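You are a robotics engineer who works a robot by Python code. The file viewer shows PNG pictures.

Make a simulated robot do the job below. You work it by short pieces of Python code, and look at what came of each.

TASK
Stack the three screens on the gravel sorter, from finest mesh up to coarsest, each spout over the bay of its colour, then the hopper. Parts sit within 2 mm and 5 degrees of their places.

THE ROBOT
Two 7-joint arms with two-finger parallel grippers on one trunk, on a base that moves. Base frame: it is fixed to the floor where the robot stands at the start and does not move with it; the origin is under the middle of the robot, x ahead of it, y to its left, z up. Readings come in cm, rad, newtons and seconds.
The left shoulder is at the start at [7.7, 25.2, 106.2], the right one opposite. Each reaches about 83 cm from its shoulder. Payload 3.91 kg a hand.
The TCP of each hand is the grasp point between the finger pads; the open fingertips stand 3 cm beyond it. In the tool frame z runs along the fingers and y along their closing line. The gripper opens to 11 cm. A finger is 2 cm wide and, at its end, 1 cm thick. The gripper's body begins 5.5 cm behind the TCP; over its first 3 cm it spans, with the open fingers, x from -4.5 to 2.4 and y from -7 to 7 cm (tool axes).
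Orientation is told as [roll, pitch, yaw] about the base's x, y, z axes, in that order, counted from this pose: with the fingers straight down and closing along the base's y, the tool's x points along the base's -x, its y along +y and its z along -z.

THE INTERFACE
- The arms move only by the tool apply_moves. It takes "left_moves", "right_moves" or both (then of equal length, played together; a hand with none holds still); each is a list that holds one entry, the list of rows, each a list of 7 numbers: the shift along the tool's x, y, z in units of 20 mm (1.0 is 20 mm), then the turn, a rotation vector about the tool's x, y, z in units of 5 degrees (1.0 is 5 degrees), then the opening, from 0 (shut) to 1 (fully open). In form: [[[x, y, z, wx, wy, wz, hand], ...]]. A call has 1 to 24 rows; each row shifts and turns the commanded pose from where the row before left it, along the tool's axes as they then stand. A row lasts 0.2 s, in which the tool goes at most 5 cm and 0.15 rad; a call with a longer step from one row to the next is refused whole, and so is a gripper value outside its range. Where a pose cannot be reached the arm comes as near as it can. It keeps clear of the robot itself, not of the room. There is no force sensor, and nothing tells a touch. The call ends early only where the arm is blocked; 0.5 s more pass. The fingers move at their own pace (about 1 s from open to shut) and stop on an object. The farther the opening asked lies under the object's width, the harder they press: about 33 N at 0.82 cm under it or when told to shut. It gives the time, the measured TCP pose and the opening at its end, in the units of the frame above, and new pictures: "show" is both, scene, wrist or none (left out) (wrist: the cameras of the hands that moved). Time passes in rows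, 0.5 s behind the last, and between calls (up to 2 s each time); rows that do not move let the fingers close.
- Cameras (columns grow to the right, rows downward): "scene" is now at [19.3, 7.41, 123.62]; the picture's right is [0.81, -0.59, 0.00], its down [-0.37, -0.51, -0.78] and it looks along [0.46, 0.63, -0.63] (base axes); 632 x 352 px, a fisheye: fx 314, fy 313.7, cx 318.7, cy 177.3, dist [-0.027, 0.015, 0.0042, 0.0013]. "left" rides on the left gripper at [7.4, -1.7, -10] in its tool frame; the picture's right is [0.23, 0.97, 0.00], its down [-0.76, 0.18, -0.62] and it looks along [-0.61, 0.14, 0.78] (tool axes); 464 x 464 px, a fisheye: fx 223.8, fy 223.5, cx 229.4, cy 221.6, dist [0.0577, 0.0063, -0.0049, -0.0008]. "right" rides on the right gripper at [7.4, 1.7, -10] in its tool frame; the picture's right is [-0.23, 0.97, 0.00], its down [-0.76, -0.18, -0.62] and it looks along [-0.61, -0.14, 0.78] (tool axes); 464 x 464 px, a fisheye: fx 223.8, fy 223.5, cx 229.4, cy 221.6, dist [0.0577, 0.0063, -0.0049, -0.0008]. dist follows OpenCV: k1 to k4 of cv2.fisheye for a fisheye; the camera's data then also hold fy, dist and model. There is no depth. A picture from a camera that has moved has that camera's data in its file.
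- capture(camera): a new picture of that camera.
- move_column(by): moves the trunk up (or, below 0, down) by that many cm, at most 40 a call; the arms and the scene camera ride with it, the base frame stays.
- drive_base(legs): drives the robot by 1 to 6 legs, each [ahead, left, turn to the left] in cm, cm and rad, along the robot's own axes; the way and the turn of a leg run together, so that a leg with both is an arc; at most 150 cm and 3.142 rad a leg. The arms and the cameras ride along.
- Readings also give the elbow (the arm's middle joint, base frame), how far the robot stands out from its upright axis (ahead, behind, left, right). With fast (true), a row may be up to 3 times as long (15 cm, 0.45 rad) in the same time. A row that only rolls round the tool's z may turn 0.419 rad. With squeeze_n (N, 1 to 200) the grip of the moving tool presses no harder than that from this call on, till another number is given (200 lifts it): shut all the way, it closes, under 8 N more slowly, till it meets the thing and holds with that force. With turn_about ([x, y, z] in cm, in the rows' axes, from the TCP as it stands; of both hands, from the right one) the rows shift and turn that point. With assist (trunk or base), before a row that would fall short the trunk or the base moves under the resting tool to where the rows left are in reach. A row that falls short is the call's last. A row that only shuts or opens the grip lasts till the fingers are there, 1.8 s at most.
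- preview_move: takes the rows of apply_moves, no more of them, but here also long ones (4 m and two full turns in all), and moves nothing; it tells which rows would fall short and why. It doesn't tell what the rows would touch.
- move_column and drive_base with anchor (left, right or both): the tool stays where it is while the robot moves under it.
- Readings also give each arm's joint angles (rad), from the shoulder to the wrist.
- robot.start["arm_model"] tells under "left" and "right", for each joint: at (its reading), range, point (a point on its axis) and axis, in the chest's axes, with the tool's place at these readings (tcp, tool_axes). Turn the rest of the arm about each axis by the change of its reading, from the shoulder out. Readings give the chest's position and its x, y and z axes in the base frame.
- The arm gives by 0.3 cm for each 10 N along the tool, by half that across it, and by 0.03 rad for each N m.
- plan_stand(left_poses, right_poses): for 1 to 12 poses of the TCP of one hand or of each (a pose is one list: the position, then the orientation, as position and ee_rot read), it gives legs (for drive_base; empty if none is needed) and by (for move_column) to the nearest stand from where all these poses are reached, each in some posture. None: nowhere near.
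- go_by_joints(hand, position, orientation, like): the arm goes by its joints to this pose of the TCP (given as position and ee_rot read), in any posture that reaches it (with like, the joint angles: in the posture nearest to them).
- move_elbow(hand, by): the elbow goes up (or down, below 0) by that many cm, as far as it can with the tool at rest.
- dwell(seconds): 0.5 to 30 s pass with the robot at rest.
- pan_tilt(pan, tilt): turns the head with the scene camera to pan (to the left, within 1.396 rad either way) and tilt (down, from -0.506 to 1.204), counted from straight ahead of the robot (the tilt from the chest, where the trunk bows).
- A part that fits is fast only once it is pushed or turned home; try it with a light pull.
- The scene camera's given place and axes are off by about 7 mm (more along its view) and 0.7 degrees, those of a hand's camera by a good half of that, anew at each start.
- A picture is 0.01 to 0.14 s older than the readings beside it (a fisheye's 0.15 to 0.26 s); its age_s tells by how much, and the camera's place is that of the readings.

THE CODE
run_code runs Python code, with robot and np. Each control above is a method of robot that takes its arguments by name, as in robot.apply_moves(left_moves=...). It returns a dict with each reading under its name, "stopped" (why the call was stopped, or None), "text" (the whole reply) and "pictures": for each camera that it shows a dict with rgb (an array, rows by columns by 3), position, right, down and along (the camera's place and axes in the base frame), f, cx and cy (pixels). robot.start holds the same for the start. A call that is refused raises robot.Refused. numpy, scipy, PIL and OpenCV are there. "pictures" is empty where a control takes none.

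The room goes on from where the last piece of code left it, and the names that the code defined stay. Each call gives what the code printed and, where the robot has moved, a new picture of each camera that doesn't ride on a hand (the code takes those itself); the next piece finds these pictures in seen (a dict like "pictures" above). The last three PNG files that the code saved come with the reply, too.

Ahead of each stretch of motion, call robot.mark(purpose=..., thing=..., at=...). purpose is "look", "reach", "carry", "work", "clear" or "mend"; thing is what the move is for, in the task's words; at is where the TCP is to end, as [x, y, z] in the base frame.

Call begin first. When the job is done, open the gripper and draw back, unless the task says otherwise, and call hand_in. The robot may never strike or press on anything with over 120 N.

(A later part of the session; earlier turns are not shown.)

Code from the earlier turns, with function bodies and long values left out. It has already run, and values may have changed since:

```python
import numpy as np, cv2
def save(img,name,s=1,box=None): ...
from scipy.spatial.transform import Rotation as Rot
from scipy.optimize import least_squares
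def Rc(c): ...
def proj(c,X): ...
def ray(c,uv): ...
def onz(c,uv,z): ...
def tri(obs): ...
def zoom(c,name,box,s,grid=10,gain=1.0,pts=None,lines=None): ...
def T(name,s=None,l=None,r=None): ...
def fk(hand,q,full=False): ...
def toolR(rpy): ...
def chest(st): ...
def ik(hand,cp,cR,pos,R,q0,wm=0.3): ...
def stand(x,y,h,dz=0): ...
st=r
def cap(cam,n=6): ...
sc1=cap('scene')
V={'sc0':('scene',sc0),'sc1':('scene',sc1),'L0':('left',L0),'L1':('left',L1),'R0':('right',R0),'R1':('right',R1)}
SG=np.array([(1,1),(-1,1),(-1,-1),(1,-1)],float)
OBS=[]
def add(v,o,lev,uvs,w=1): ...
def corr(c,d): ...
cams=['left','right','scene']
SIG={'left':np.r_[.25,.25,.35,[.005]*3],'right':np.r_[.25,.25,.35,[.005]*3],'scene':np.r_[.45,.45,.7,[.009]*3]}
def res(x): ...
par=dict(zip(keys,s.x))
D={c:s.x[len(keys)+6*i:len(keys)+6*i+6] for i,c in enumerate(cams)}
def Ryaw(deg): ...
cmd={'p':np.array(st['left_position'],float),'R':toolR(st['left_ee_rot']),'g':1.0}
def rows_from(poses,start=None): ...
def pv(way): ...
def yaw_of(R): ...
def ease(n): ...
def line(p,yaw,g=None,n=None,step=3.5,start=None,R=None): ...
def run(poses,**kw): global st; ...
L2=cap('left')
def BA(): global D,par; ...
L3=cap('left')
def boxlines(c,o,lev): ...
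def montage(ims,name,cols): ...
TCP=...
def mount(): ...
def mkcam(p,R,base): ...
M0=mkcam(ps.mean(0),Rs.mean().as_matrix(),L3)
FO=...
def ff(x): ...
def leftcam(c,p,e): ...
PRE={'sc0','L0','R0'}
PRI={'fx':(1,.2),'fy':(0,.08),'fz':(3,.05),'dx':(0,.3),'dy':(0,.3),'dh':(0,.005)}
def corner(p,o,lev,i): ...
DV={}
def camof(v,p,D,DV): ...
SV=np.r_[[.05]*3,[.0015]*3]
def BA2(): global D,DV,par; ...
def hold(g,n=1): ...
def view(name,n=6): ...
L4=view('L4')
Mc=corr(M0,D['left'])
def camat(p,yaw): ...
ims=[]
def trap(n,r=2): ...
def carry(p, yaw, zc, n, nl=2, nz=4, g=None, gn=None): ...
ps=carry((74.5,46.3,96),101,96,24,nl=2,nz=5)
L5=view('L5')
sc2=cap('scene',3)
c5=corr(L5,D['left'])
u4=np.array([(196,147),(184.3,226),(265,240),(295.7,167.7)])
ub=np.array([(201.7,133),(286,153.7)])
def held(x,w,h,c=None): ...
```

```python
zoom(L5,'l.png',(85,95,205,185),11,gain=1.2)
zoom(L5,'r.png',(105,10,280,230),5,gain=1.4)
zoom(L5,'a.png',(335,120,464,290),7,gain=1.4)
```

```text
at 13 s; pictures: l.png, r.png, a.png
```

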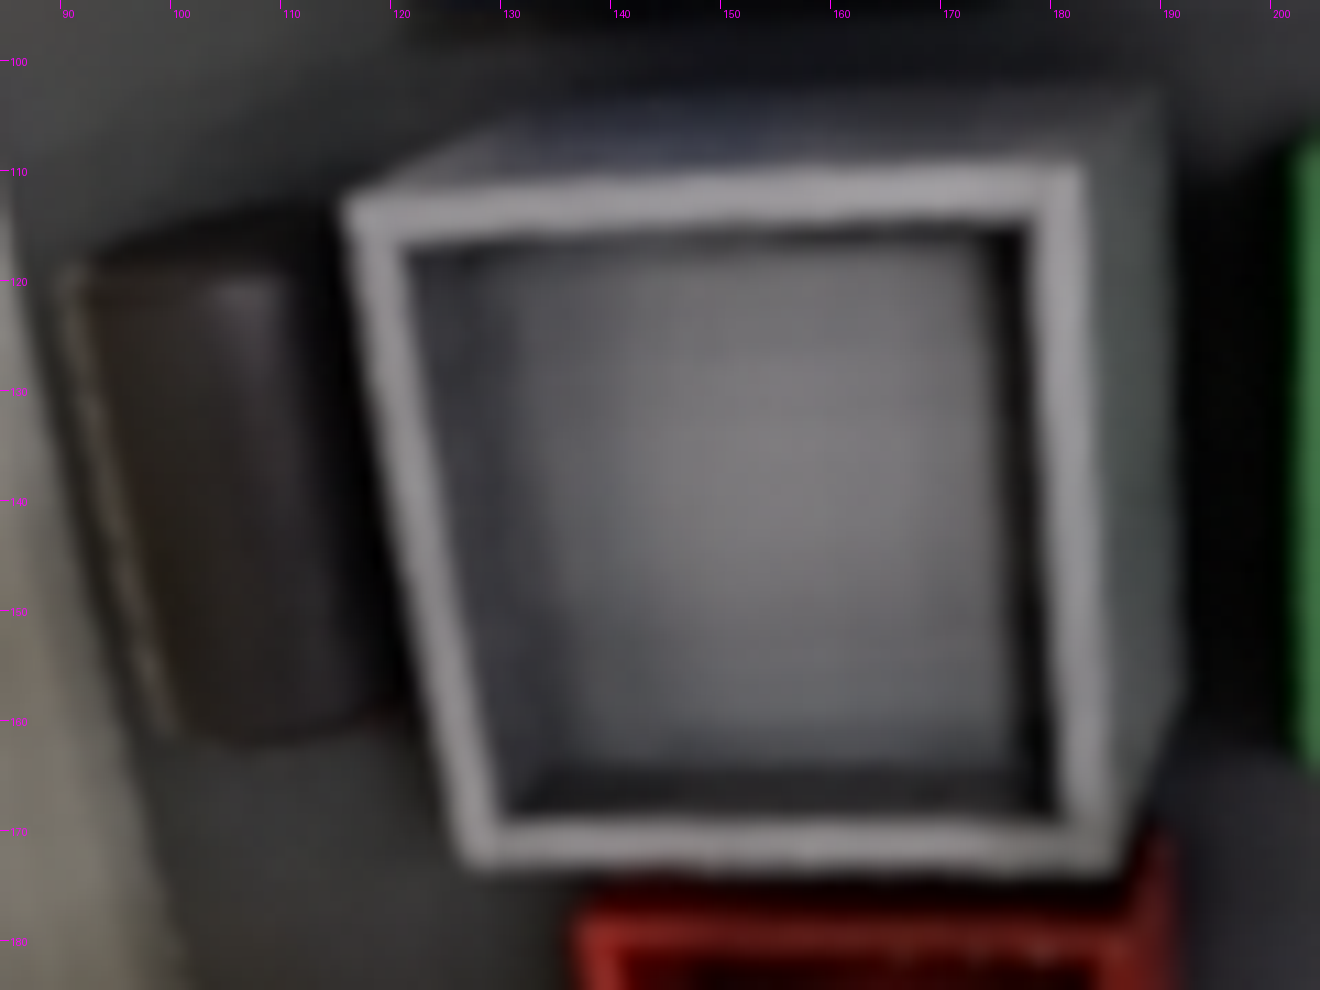

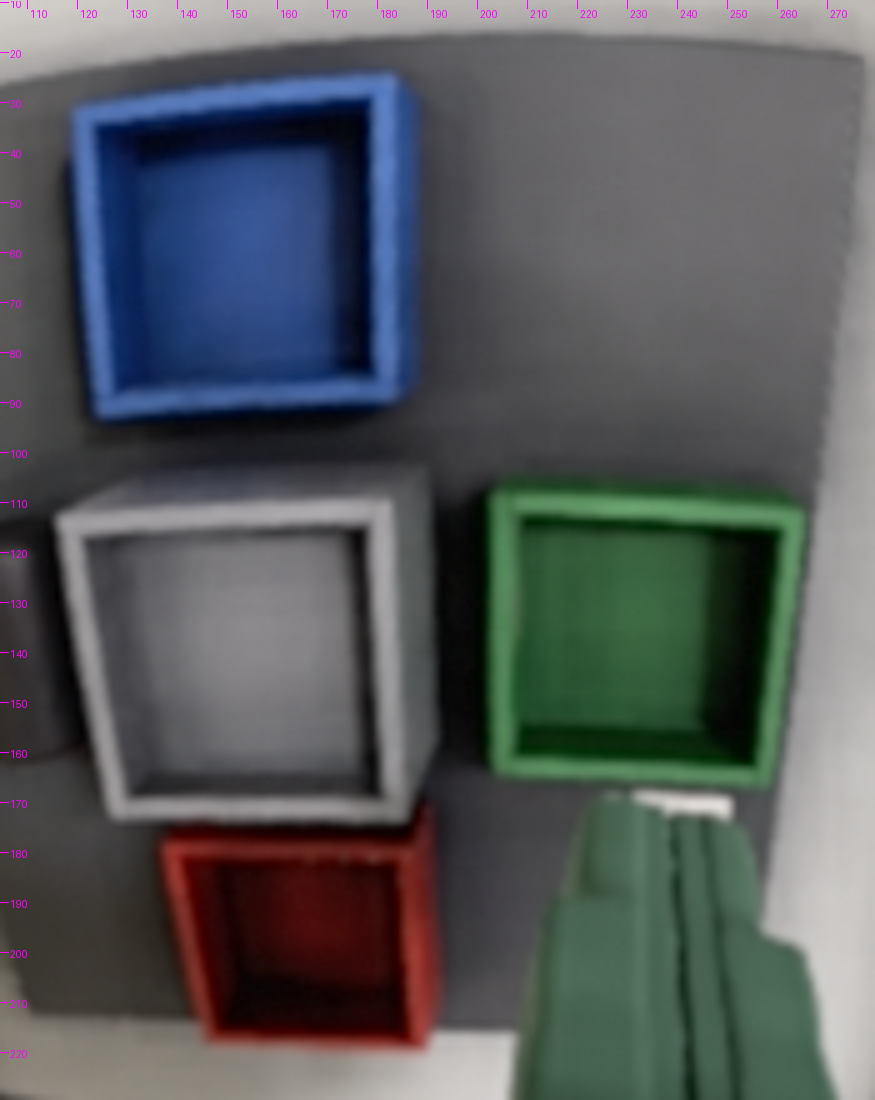

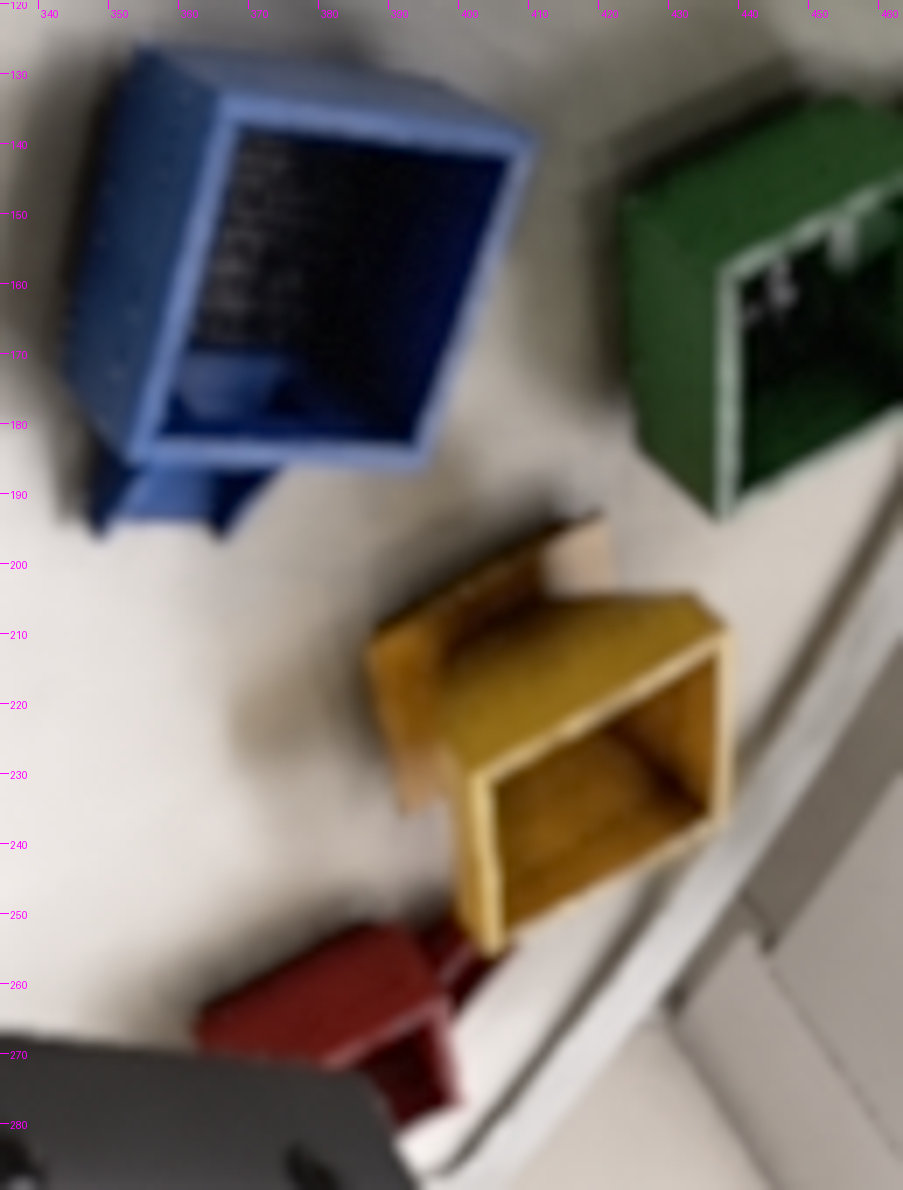

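```python
V['sc2']=('scene',sc2)
par.update(cx=60.7,cy=40.3,ca=par['ba'],ex=60.7,ey=40.3,ea=par['ba'])
add('L5','t','top',[(126.3,173.7),(186.3,174.3),(183,109.2),(115.2,112.5)],1.5)
add('L5','c','top',[(395,187),(411.3,138.5),(366,133),(352.5,185.5)]);add('L5','c','bot',[None,(397.5,130.3),(354,125.7),(343.3,172.5)])
add('L5','g','top',[None,(437.3,158),(437,194.7),None]);add('L5','g','bot',[None,(423.3,147.5),(425.7,183.5),None])
add('L5','y','top',[(439.3,209),(401.7,229.7),(404,257),(438.5,237.3)]);add('L5','y','bot',[(421,192.5),(387,210.5),(392,236),None])
add('L4','e','top',u4,1.5);add('L4','e','bot',[ub[0],None,None,ub[1]])
FO.append((0.0,1,1,(238.7,171.5)))
BA2()
for v in V:
    c=camof(v,par,D,DV);e=[proj(c,corner(par,o,lev,i))[0]-u for vv,o,lev,i,u,w in OBS if vv==v]
    if e: print(v,np.sqrt(np.mean(np.square(e))))
c=camof('L5',par,D,DV)
print([ (o,lev,i,np.round(proj(c,corner(par,o,lev,i))[0]-u,1)) for vv,o,lev,i,u,w in OBS if vv=='L5'])
I=onz(c,[(130,169),(181,169.5),(178,114.2),(121.3,117)],par['ztt']);print(I,I.mean(0),[np.linalg.norm(I[i]-I[i-1]) for i in range(4)])
I=onz(c,[(126.3,173.7),(186.3,174.3),(183,109.2),(115.2,112.5)],par['ztt']);print(I.mean(0),[np.linalg.norm(I[i]-I[i-1]) for i in range(4)])
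```

```text
{'gx': (50.75, 0.05), 'gy': (35.23, 0.05), 'ga': (-124.07, 0.0), 'rx': (43.81, 0.07), 'ry': (53.94, 0.07), 'ra': (-117.78, 0.01), 'yx': (48.75, 0.05), 'yy': (44.08, 0.05), 'ya': (-120.5, 0.0), 'bx': (60.96, 0.05), 'by': (40.4, 0.04), 'ba': (114.81, 0.0), 'tx': (80.96, 0.07), 'ty': (47.61, 0.07), 'ta': (21.3, 0.0), 'w': (2.74, 0.01), 'wy': (2.86, 0.01), 'zt': (87.58, 0.1), 'zb': (85.09, 0.1), 'zyt': (89.04, 0.1), 'zyb': (85.08, 0.11), 'ztt': (88.65, 0.1), 'fx': (0.94, 0.01), 'fy': (0.03, 0.03), 'fz': (2.99, 0.05), 'dx': (0.19, 0.12), 'dy': (-0.04, 0.13), 'dh': (-0.08, 0.0), 'cx': (60.87, 0.06), 'cy': (40.3, 0.05), 'ca': (115.84, 0.01), 'ex': (60.78, 0.06), 'ey': (40.32, 0.07), 'ea': (115.12, 0.0)}
{'left': (array([-0.21,  0.27,  0.35]), array([-0.08, -0.19,  0.08])), 'right': (array([0.19, 0.17, 1.  ]), array([-0.05, -0.01, -0.53])), 'scene': (array([-0.13,  0.93,  0.95]), array([ 0.62,  0.2 , -0.28]))} 0.49381796136169603
mount [  6.91  -1.93 -10.08]
{'L0': (array([ 0.03,  0.03, -0.02]), array([-0.04,  0.07,  0.01])), 'L1': (array([ 0.02, -0.01, -0.06]), array([0.03, 0.02, 0.02])), 'L2': (array([0.01, 0.11, 0.02]), array([-0.13,  0.01, -0.01])), 'L3': (array([ 0.01,  0.04, -0.06]), array([ 0.03,  0.05, -0.11])), 'L4': (array([-0.  , -0.01,  0.02]), array([ 0.01, -0.01, -0.01])), 'L5': (array([ 0.05, -0.15,  0.3 ]), array([ 0.05, -0.07,  0.17]))}
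sc0 0.49027483182797216
sc1 0.4335822132132236
L0 0.5802270493747685
L1 0.49445916555161984
R0 0.48850269328043505
R1 0.45656883085123656
L2 0.2953726778736283
L3 0.5821845599522375
L4 0.5635584433039348
L5 0.4748884717775301
[('t', 'top', 0, array([ 0.3, -0.1])), ('t', 'top', 1, array([-0.2, -0.5])), ('t', 'top', 2, array([-0., -0.])), ('t', 'top', 3, array([0.4, 0. ])), ('c', 'top', 0, array([ 0.1, -0.5])), ('c', 'top', 1, array([0. , 0.2])), ('c', 'top', 2, array([ 0.4, -0.2])), ('c', 'top', 3, array([ 0.4, -0.2])), ('c', 'bot', 1, array([-0.6,  0.3])), ('c', 'bot', 2, array([-0.2, -0.6])), ('c', 'bot', 3, array([-0.2,  1.4])), ('g', 'top', 1, array([ 0.3, -0.4])), ('g', 'top', 2, array([ 0.2, -0.1])), ('g', 'bot', 1, array([0.3, 1. ])), ('g', 'bot', 2, array([-0.4,  0.6])), ('y', 'top', 0, array([-0.1, -0. ])), ('y', 'top', 1, array([0.1, 0.9])), ('y', 'top', 2, array([ 0.2, -1. ])), ('y', 'top', 3, array([-0.6, -0.3])), ('y', 'bot', 0, array([-0.9, -0.1])), ('y', 'bot', 1, array([-0. ,  0.7])), ('y', 'bot', 2, array([-0.4, -0.2]))]
[[82.28 50.58 88.65]
 [77.95 48.94 88.65]
 [79.63 44.56 88.65]
 [83.95 46.26 88.65]] [80.95 47.59 88.65] [np.float64(4.627015323074427), np.float64(4.628899526273774), np.float64(4.693412754504848), np.float64(4.636984082759232)]
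[80.97 47.62 88.65] [np.float64(5.492518851272293), np.float64(5.515723621358653), np.float64(5.523105596091558), np.float64(5.510616441031575)]
at 13 s; pictures: none, as the robot has not moved
```

```python
for v in TCP:
    c=V[v][1];p,e=TCP[v];R=toolR(e);print(v,2*(R.T@(c['position']-np.array(p))-M0['position']))
p,R=fk('left',st['left_joint angles']);cp,cR=chest(st);print(cp+cR@p,st['left_position'])
par.update(kf=0.,kx=0.,ky=0.,k1=0.);PRI.update(kf=(0,.01),kx=(0,2.),ky=(0,2.),k1=(0,.01))
def intr(c,p):
    c=dict(c);c['f']=223.8*(1+p['kf']);c['fy']=223.5*(1+p['kf']);c['cx']=229.4+p['kx'];c['cy']=221.6+p['ky'];c['dist']=np.array([0.0577+p['k1'],0.0063,-0.0049,-0.0008]);return c
def camof(v,p,D,DV):
    n,c=V[v];c=corr(c,D[n]+DV.get(v,np.zeros(6)))
    if n=='left': c=intr(c,p)
    if v in PRE:
        Rz=Rot.from_euler('z',p['dh']).as_matrix();c=mkcam(Rz@c['position']+[p['dx'],p['dy'],0],Rz@Rc(c),c)
    return c
def BA2():
    global par,D,DV
    keys=list(par);vs=list(V);nk=len(keys)
    byv={v:[o for o in OBS if o[0]==v] for v in vs}
    def unpack(x): return dict(zip(keys,x)),{c:x[nk+6*i:nk+6*i+6] for i,c in enumerate(cams)},{v:x[nk+18+6*i:nk+24+6*i] for i,v in enumerate(vs)}
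    def res(x):
        p,D,DV=unpack(x);out=[]
        for v in vs:
            if not byv[v]: continue
            c=camof(v,p,D,DV);X=[corner(p,o,lev,i) for _,o,lev,i,u,w in byv[v]]
            out.append(((proj(c,X)-np.array([o[4] for o in byv[v]]))*np.array([[o[5]] for o in byv[v]])/.5).ravel())
        c=intr(corr(M0,D['left']),p)
        out.append(((proj(c,[[sx*p['fx'],sy*(w/2+p['fy']),p['fz']] for w,sy,sx,u in FO])-np.array([f[3] for f in FO]))/.5).ravel())
        return np.concatenate(out+[D[c]/SIG[c] for c in cams]+[DV[v]/SV for v in vs]+[[(p[k]-m)/s for k,(m,s) in PRI.items()]])
    s=least_squares(res,np.r_[list(par.values()),np.concatenate([D[c] for c in cams]),np.concatenate([DV.get(v,np.zeros(6)) for v in vs])],loss='soft_l1',f_scale=2,x_scale='jac')
    par,D,DV=unpack(s.x);sd=np.sqrt(np.diag(np.linalg.inv(s.jac.T@s.jac)))
    print({k:(round(float(np.degrees(v) if k[-1] in'ah' else v),3),round(float(e),3)) for (k,v),e in zip(par.items(),sd)});print({c:(d[:3],np.degrees(d[3:])) for c,d in D.items()},np.sqrt(np.mean(s.fun**2))*.5)
    print('mount',corr(M0,D['left'])['position']);print({v:(d[:3],np.degrees(d[3:])) for v,d in DV.items() if v[0]=='L'})
BA2()
```

```text
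L0 [-0.09 -0.1   0.  ]
L1 [0.09 0.07 0.05]
L2 [-0.06 -0.07  0.03]
L3 [ 0.06  0.09 -0.08]
L4 [-0.22  0.05  0.16]
L5 [ 0.02 -0.02  0.19]
[74.43 46.36 96.05] [74.28, 46.3, 96.14]
{'gx': (50.771, 0.061), 'gy': (35.239, 0.058), 'ga': (-124.021, 0.004), 'rx': (43.836, 0.084), 'ry': (53.949, 0.072), 'ra': (-117.817, 0.007), 'yx': (48.765, 0.062), 'yy': (44.087, 0.049), 'ya': (-120.508, 0.004), 'bx': (60.973, 0.05), 'by': (40.407, 0.047), 'ba': (114.812, 0.004), 'tx': (80.961, 0.08), 'ty': (47.586, 0.074), 'ta': (21.369, 0.004), 'w': (2.736, 0.01), 'wy': (2.859, 0.015), 'zt': (87.622, 0.1), 'zb': (85.128, 0.106), 'zyt': (89.08, 0.102), 'zyb': (85.116, 0.112), 'ztt': (88.711, 0.108), 'fx': (0.943, 0.013), 'fy': (0.034, 0.026), 'fz': (2.988, 0.05), 'dx': (0.169, 0.125), 'dy': (-0.044, 0.127), 'dh': (-0.09, 0.002), 'cx': (60.887, 0.059), 'cy': (40.293, 0.058), 'ca': (115.771, 0.007), 'ex': (60.769, 0.063), 'ey': (40.336, 0.067), 'ea': (115.135, 0.004), 'kf': (0.003, 0.004), 'kx': (-0.513, 1.109), 'ky': (-1.899, 1.029), 'k1': (-0.002, 0.002)}
{'left': (array([-0.21,  0.23,  0.3 ]), array([ 0.27, -0.3 ,  0.05])), 'right': (array([0.21, 0.2 , 0.99]), array([-0.05, -0.01, -0.53])), 'scene': (array([-0.13,  0.88,  0.96]), array([ 0.62,  0.22, -0.29]))} 0.4886637463253171
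mount [  6.97  -1.94 -10.1 ]
{'L0': (array([ 0.03,  0.03, -0.02]), array([-0.03,  0.06,  0.02])), 'L1': (array([ 0.02, -0.02, -0.07]), array([0.06, 0.02, 0.02])), 'L2': (array([0.01, 0.1 , 0.03]), array([-0.13,  0.02, -0.01])), 'L3': (array([ 0.02,  0.04, -0.06]), array([ 0.02,  0.06, -0.1 ])), 'L4': (array([-0.  , -0.01,  0.01]), array([ 0.01, -0.01, -0.01])), 'L5': (array([ 0.05, -0.16,  0.3 ]), array([ 0.05, -0.07,  0.13]))}
at 13 s; pictures: none, as the robot has not moved
```

```python
def spline(pts,yaws,gs,n):
    from scipy.interpolate import PchipInterpolator
    pts=np.array([cmd['p']]+list(pts),float);yaws=np.r_[cmd['yaw'],yaws];gs=np.r_[cmd['g'],gs]
    d=np.maximum(np.linalg.norm(np.diff(pts,axis=0),axis=1)/3.0,np.abs(np.diff(yaws))/8.0);s=np.r_[0,np.cumsum(d)]/d.sum()
    t=trap(n);P_=PchipInterpolator(s,pts)(t);Y_=np.interp(t,s,yaws);G_=np.interp(t,s,gs)
    return [(p,Ryaw(y),float(np.clip(g,0,1))) for p,y,g in zip(P_,Y_,G_)]
robot.mark(purpose='mend',thing='blue screen, gripped anew after it stayed on the tray',at=[60.9,40.3,88.4])
ps=spline([(63,41.2,95),(61.0,40.3,92.5),(61.0,40.3,88.5)],[113,115.5,115.5],[0.7,0.7,0.7],11)
print(np.array([p for p,_,_ in ps]),[round(g,2) for _,_,g in ps])
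run(ps)
L6=view('L6');c=camof('L6',par,D,DV)
zoom(L6,'l.png',(130,80,350,280),6,grid=10,gain=1.7,lines=boxlines(c,'c','top'))
```

```text
[[73.37 45.8  95.99]
 [71.23 44.86 95.95]
 [69.25 43.98 95.86]
 [67.43 43.17 95.71]
 [65.74 42.42 95.52]
 [64.19 41.73 95.26]
 [62.75 41.09 94.91]
 [61.28 40.43 93.41]
 [61.   40.3  91.6 ]
 [61.   40.3  89.6 ]
 [61.   40.3  88.5 ]] [0.06, 0.17, 0.28, 0.39, 0.5, 0.61, 0.7, 0.7, 0.7, 0.7, 0.7]
t 15.5 stopped None pos [60.76, 40.46, 88.47] err [-0.24  0.16 -0.03] rot [ -0.06   0.17 115.57] w 7.7 q [0.265, 2.18, -0.063, 2.039, 1.984, -0.981, 2.433] chest [25.56, -3.98, 107.3]
at 15 s; pictures: scene, l.png
```

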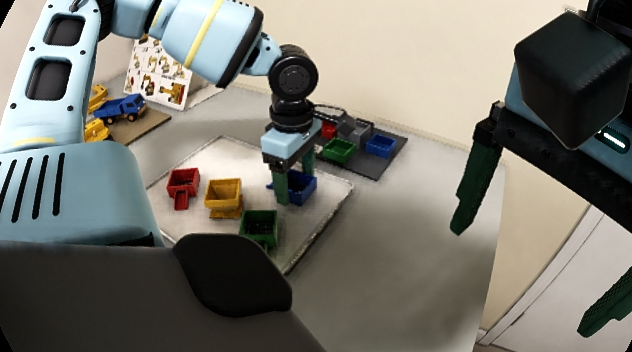

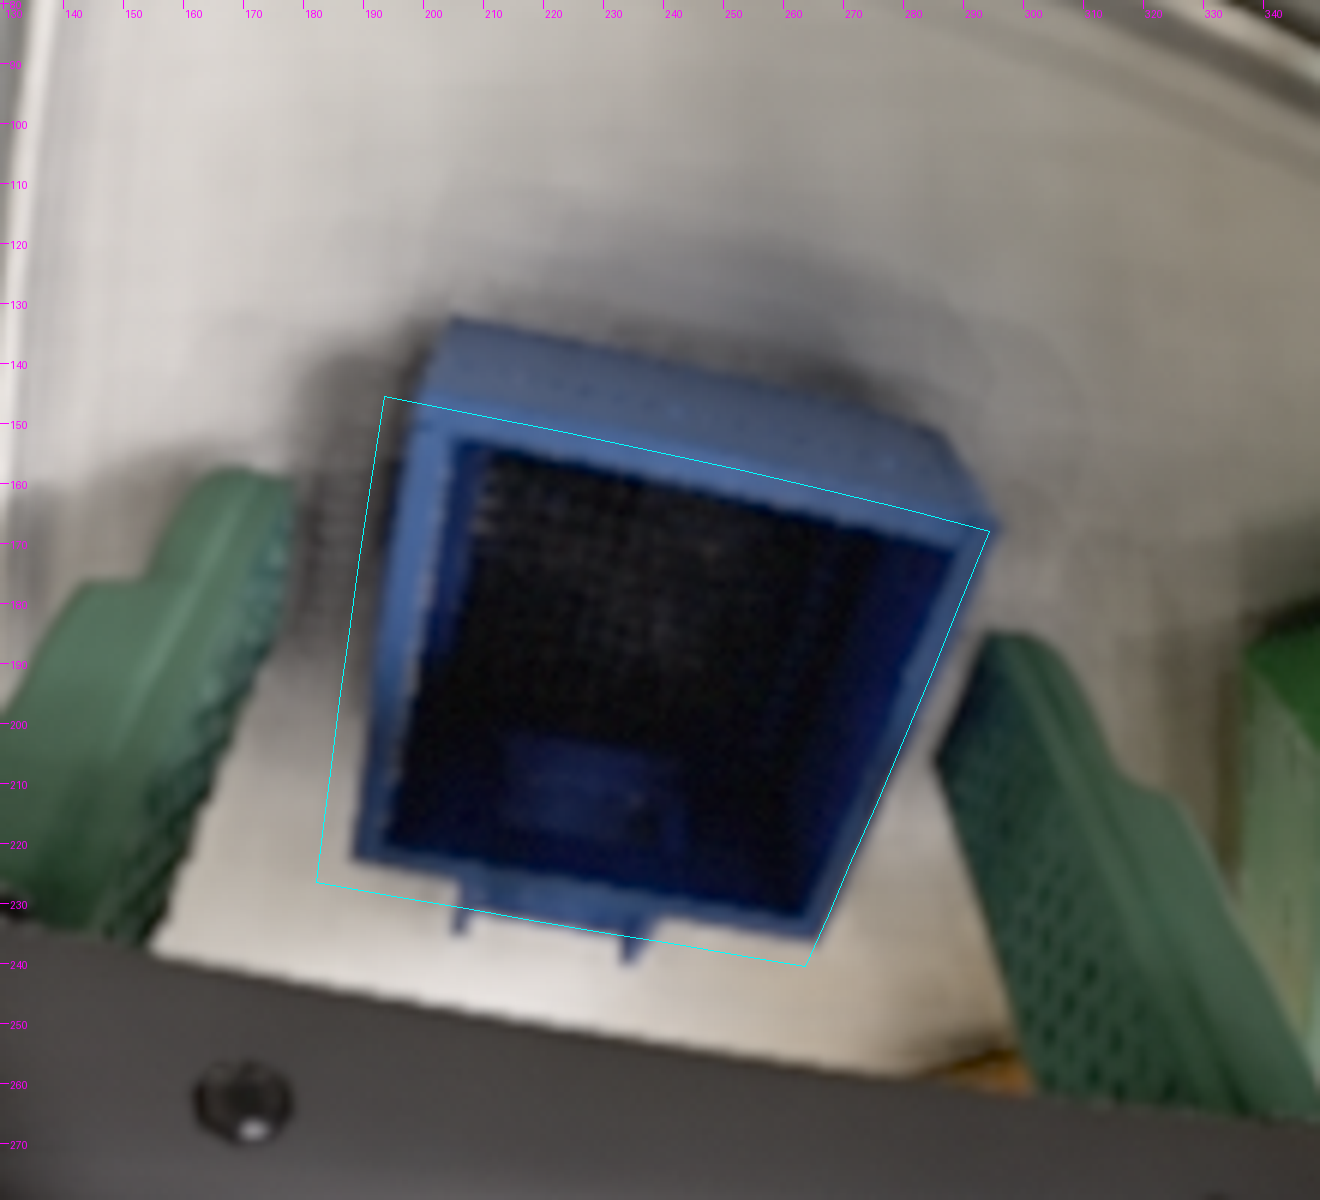

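```python
Mc=intr(corr(M0,D['left']),par)
def fitheld(ut,ub,w=2.74,h=2.45):
    ut=np.array(ut);ub=np.array(ub)
    f=lambda x:np.r_[(proj(Mc,held(x,w,x[6])[0])-ut).ravel(),(proj(Mc,held(x,w,x[6])[1][[0,3]])-ub).ravel(),(x[6]-h)/.2]
    s=least_squares(f,[0,0,1,1e-3,1e-3,1e-3,2.5],x_scale=[1,1,1,.1,.1,.1,1],diff_step=None);print(w,s.x[:3],np.degrees(s.x[3:6]),s.x[6],s.fun);return s.x
x4=fitheld(u4,ub)
x6=fitheld([(198.7,146),(188,222.5),(265.5,236.3),(296.7,166.5)],[(205,131.7),(286,150.7)])
sc3=cap('scene',3)
zoom(sc3,'a.png',(255,140,335,220),10,gain=1.4)
```

```text
2.74 [ 0.03 -0.    0.99] [-0.21 -0.34 -0.22] 2.392406079344129 [ 0.23 -0.71  0.25  0.2  -0.09  0.09 -0.36  0.79 -0.23  0.49  0.2  -0.85
 -0.29]
2.74 [-0.01  0.14  1.4 ] [-0.24  1.05 -0.44] 2.523304867958797 [ 0.62 -0.42 -0.2   0.2   0.51 -0.11 -0.96  0.55 -0.61  0.04  0.65 -0.26
  0.37]
at 15 s; pictures: a.png
```

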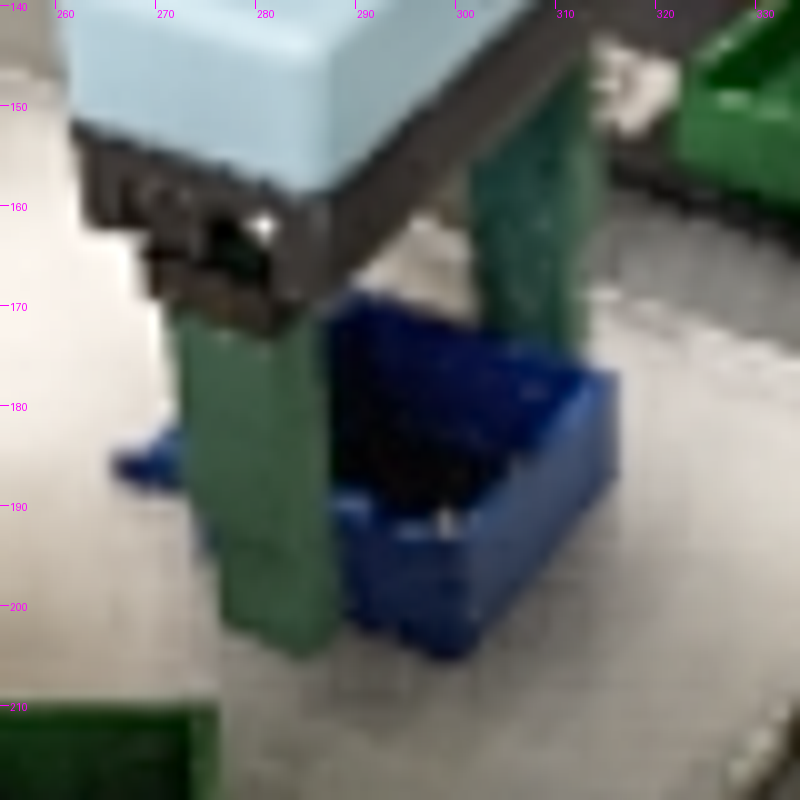

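```python
r=robot.capture(camera='left');print(r['text'],r['pictures']['left']['age_s'],r['pictures']['left']['position'])
L6b=cap('left');print(L6b['sd'],L6['sd'],L5['sd'],L4['sd'],L3['sd'],L2['sd'],np.abs(L6b['rgb']-L6['rgb']).mean())
zoom(L6b,'l.png',(130,80,350,280),6,grid=10,gain=1.7,lines=boxlines(c,'c','top'))
```

```text
taken 0.215 [65.48 34.37 98.6 ]
2.56456919870893 2.1829926756483236 5.4004509373635825 4.004827630213271 3.841255825107021 3.263102123342227 1.025406365603118
at 15 s; pictures: l.png
```

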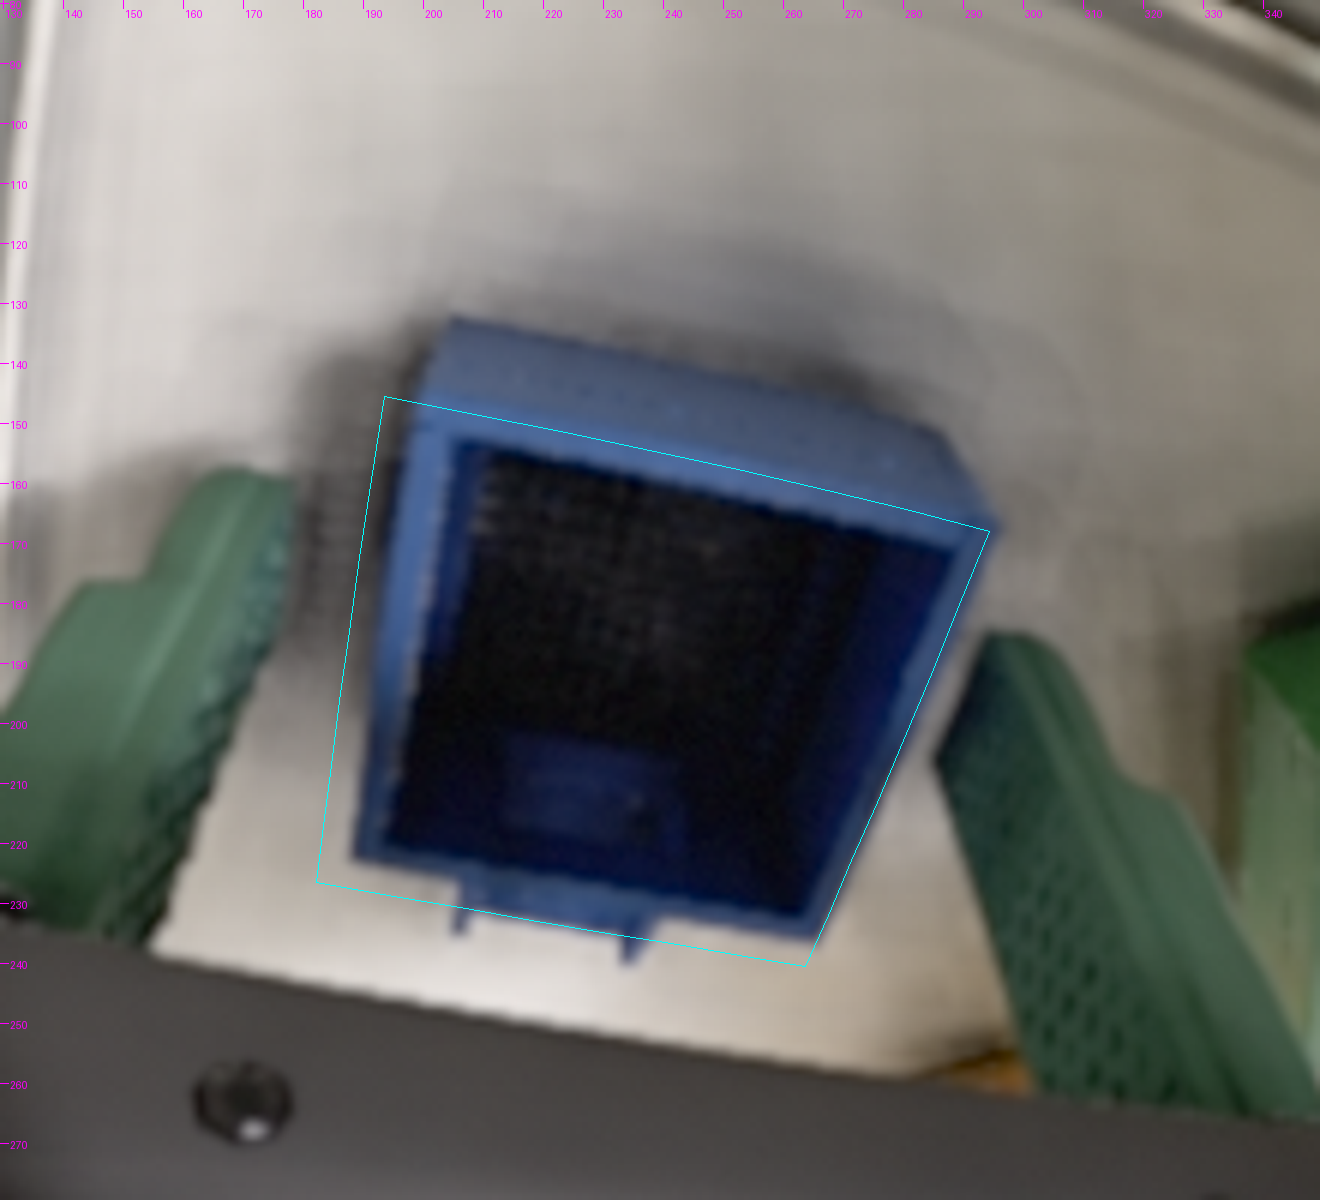

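```python
st=robot.dwell(seconds=0.5);print(st['t'],st['left_position'],st['left_ee_rot'])
L7=view('L7');print(np.abs(L7['rgb']-L6['rgb']).mean(),L7['position'])
zoom(L7,'l.png',(130,80,350,280),6,grid=10,gain=1.7,lines=boxlines(c,'c','top'))
```

```text
16.0 [60.76, 40.45, 88.49] [-0.001, 0.003, 2.017]
6.601251042492404 [65.52 34.48 98.66]
at 16 s; pictures: scene, l.png
```

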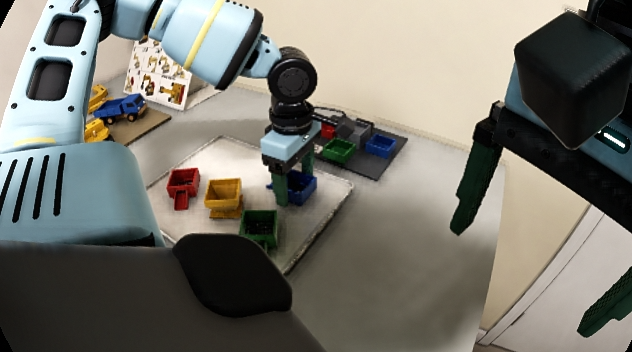

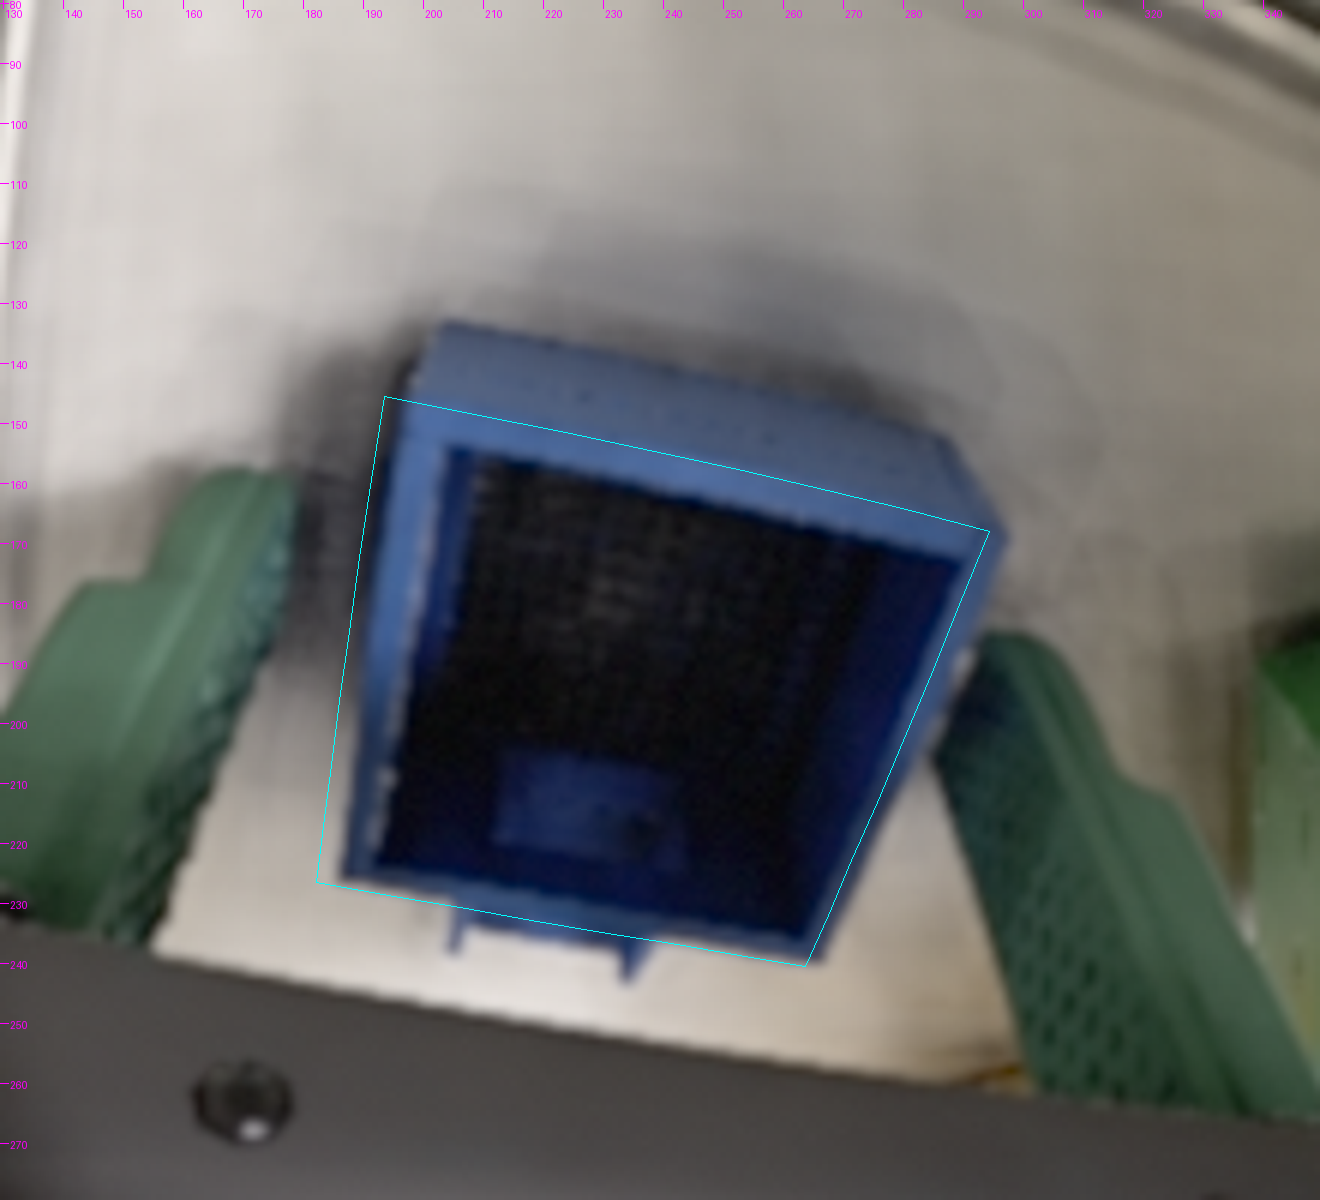

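```python
u7=[(196.8,147.3),(186,226),(266.3,240),(297.7,168.7)];ub7=[(203.7,132.3),(287,152)]
x7=fitheld(u7,ub7)
# bring fingertips to about 3 mm above the wall's lower edge, centred
dz=(x7[2]+2.45)-3.0-0.3
tgt=cmd['p']+cmd['R']@np.array([0,x7[1],dz]);print(dz,tgt)
ps=[(tgt,cmd['R'],0.62),(tgt,cmd['R'],0.62),(tgt,cmd['R'],0.0),(tgt,cmd['R'],0.0),(tgt,cmd['R'],0.0)]
run(ps,squeeze_n=200)
L8=view('L8')
robot.mark(purpose='carry',thing='blue screen onto the gravel sorter',at=[80.96,47.6,92.0])
up=[(tgt+[0,0,z],cmd['R'],0.0) for z in (0.4,1.2,2.2,3.0,3.0)]
run(up)
L9=view('L9')
montage([zoom(L8,None,(140,90,340,270),4,gain=1.7),zoom(L9,None,(140,90,340,270),4,gain=1.7)],'l.png',2)
```

```text
2.74 [0.05 0.08 0.95] [-0.57  0.76 -0.53] 2.5539609504353598 [ 0.48 -0.39  0.05  0.09  0.09 -0.01 -0.59  0.37 -0.63  0.23  0.61 -0.29
  0.52]
0.10134482177846077 [60.93 40.27 88.4 ]
t 17.2 stopped None pos [60.66, 40.35, 88.42] err [-0.27  0.08  0.02] rot [  0.    -0.06 115.45] w 5.53 q [0.258, 2.185, -0.059, 2.04, 1.984, -0.983, 2.436] chest [25.55, -3.99, 107.3]
t 18.5 stopped None pos [60.77, 40.24, 91.38] err [-0.16 -0.03 -0.02] rot [  0.    -0.06 115.45] w 5.53 q [0.332, 2.199, -0.052, 2.032, 2.039, -1.054, 2.41] chest [25.55, -3.98, 107.3]
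at 18 s; pictures: scene, l.png
```

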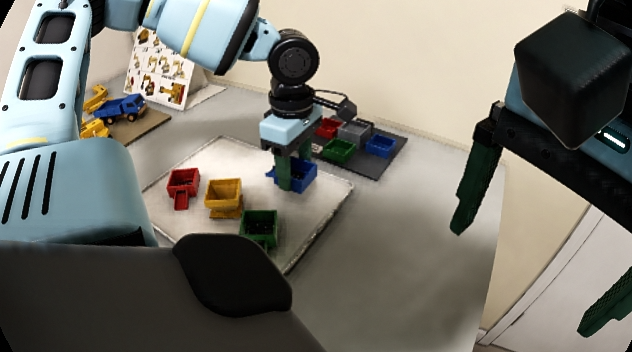

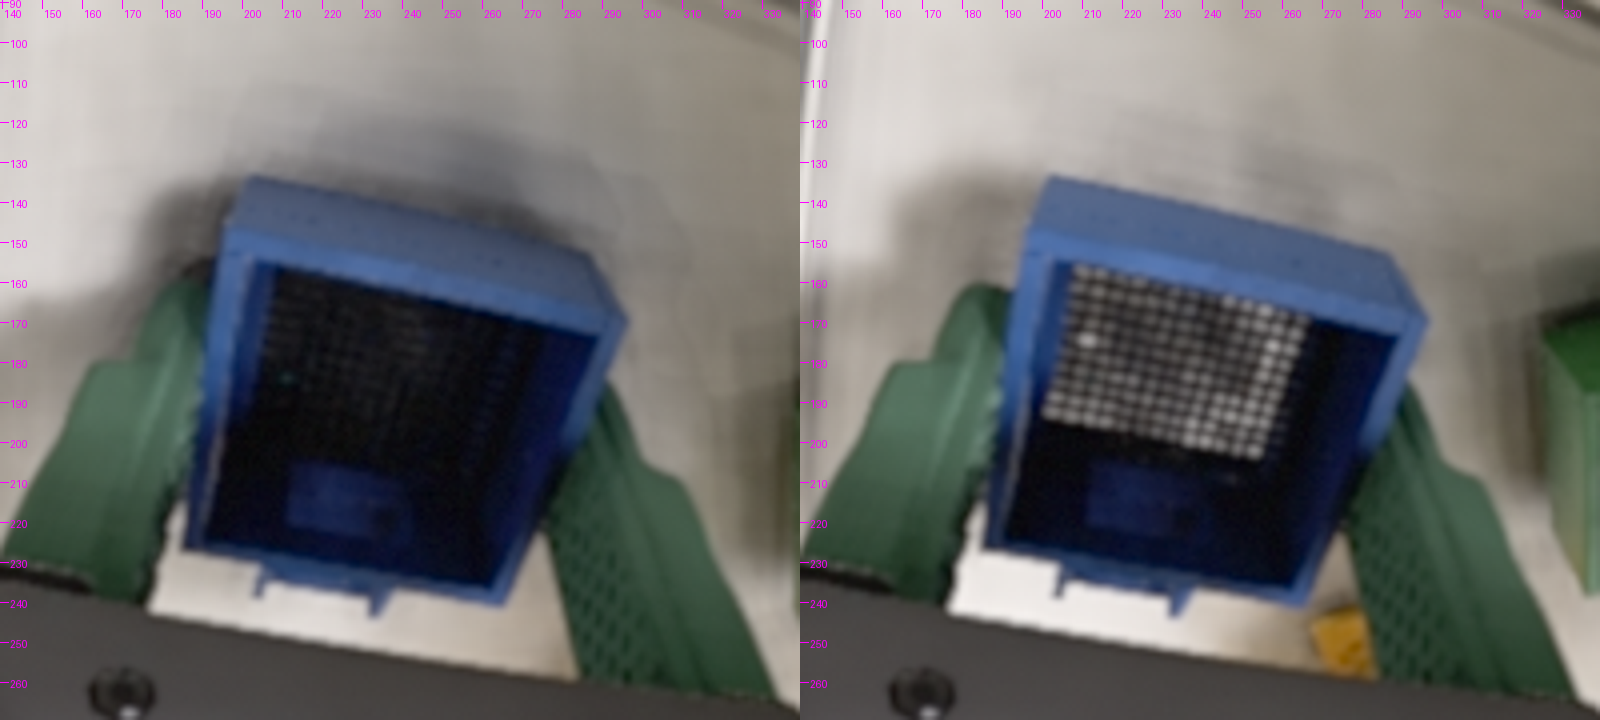

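```python
ps=carry((81.1,47.6,95.0),-68.7,95.6,24,nl=1,nz=4)
print(np.abs(np.array(rows_from(ps))).max(0))
run(ps)
st=robot.dwell(seconds=0.5);print(st['left_position'],st['left_grip_width'])
L10=view('L10');c=camof('L10',par,D,DV);sc4=cap('scene',3)
zoom(L10,'l.png',(90,20,390,270),5,gain=1.5,lines=boxlines(c,'t','top'))
zoom(sc4,'a.png',(300,70,410,170),10,gain=1.4)
```

```text
[0.49 0.49 0.7  0.   0.   1.67 0.  ]
t 23.7 stopped None pos [81.06, 47.53, 95.04] err [-0.04 -0.07  0.04] rot [  0.06   0.11 -68.87] w 5.53 q [-0.531, 2.36, 0.777, 0.888, 2.107, -1.461, -1.26] chest [25.55, -3.99, 107.3]
[81.07, 47.56, 95.05] 5.53
at 24 s; pictures: scene, l.png, a.png
```

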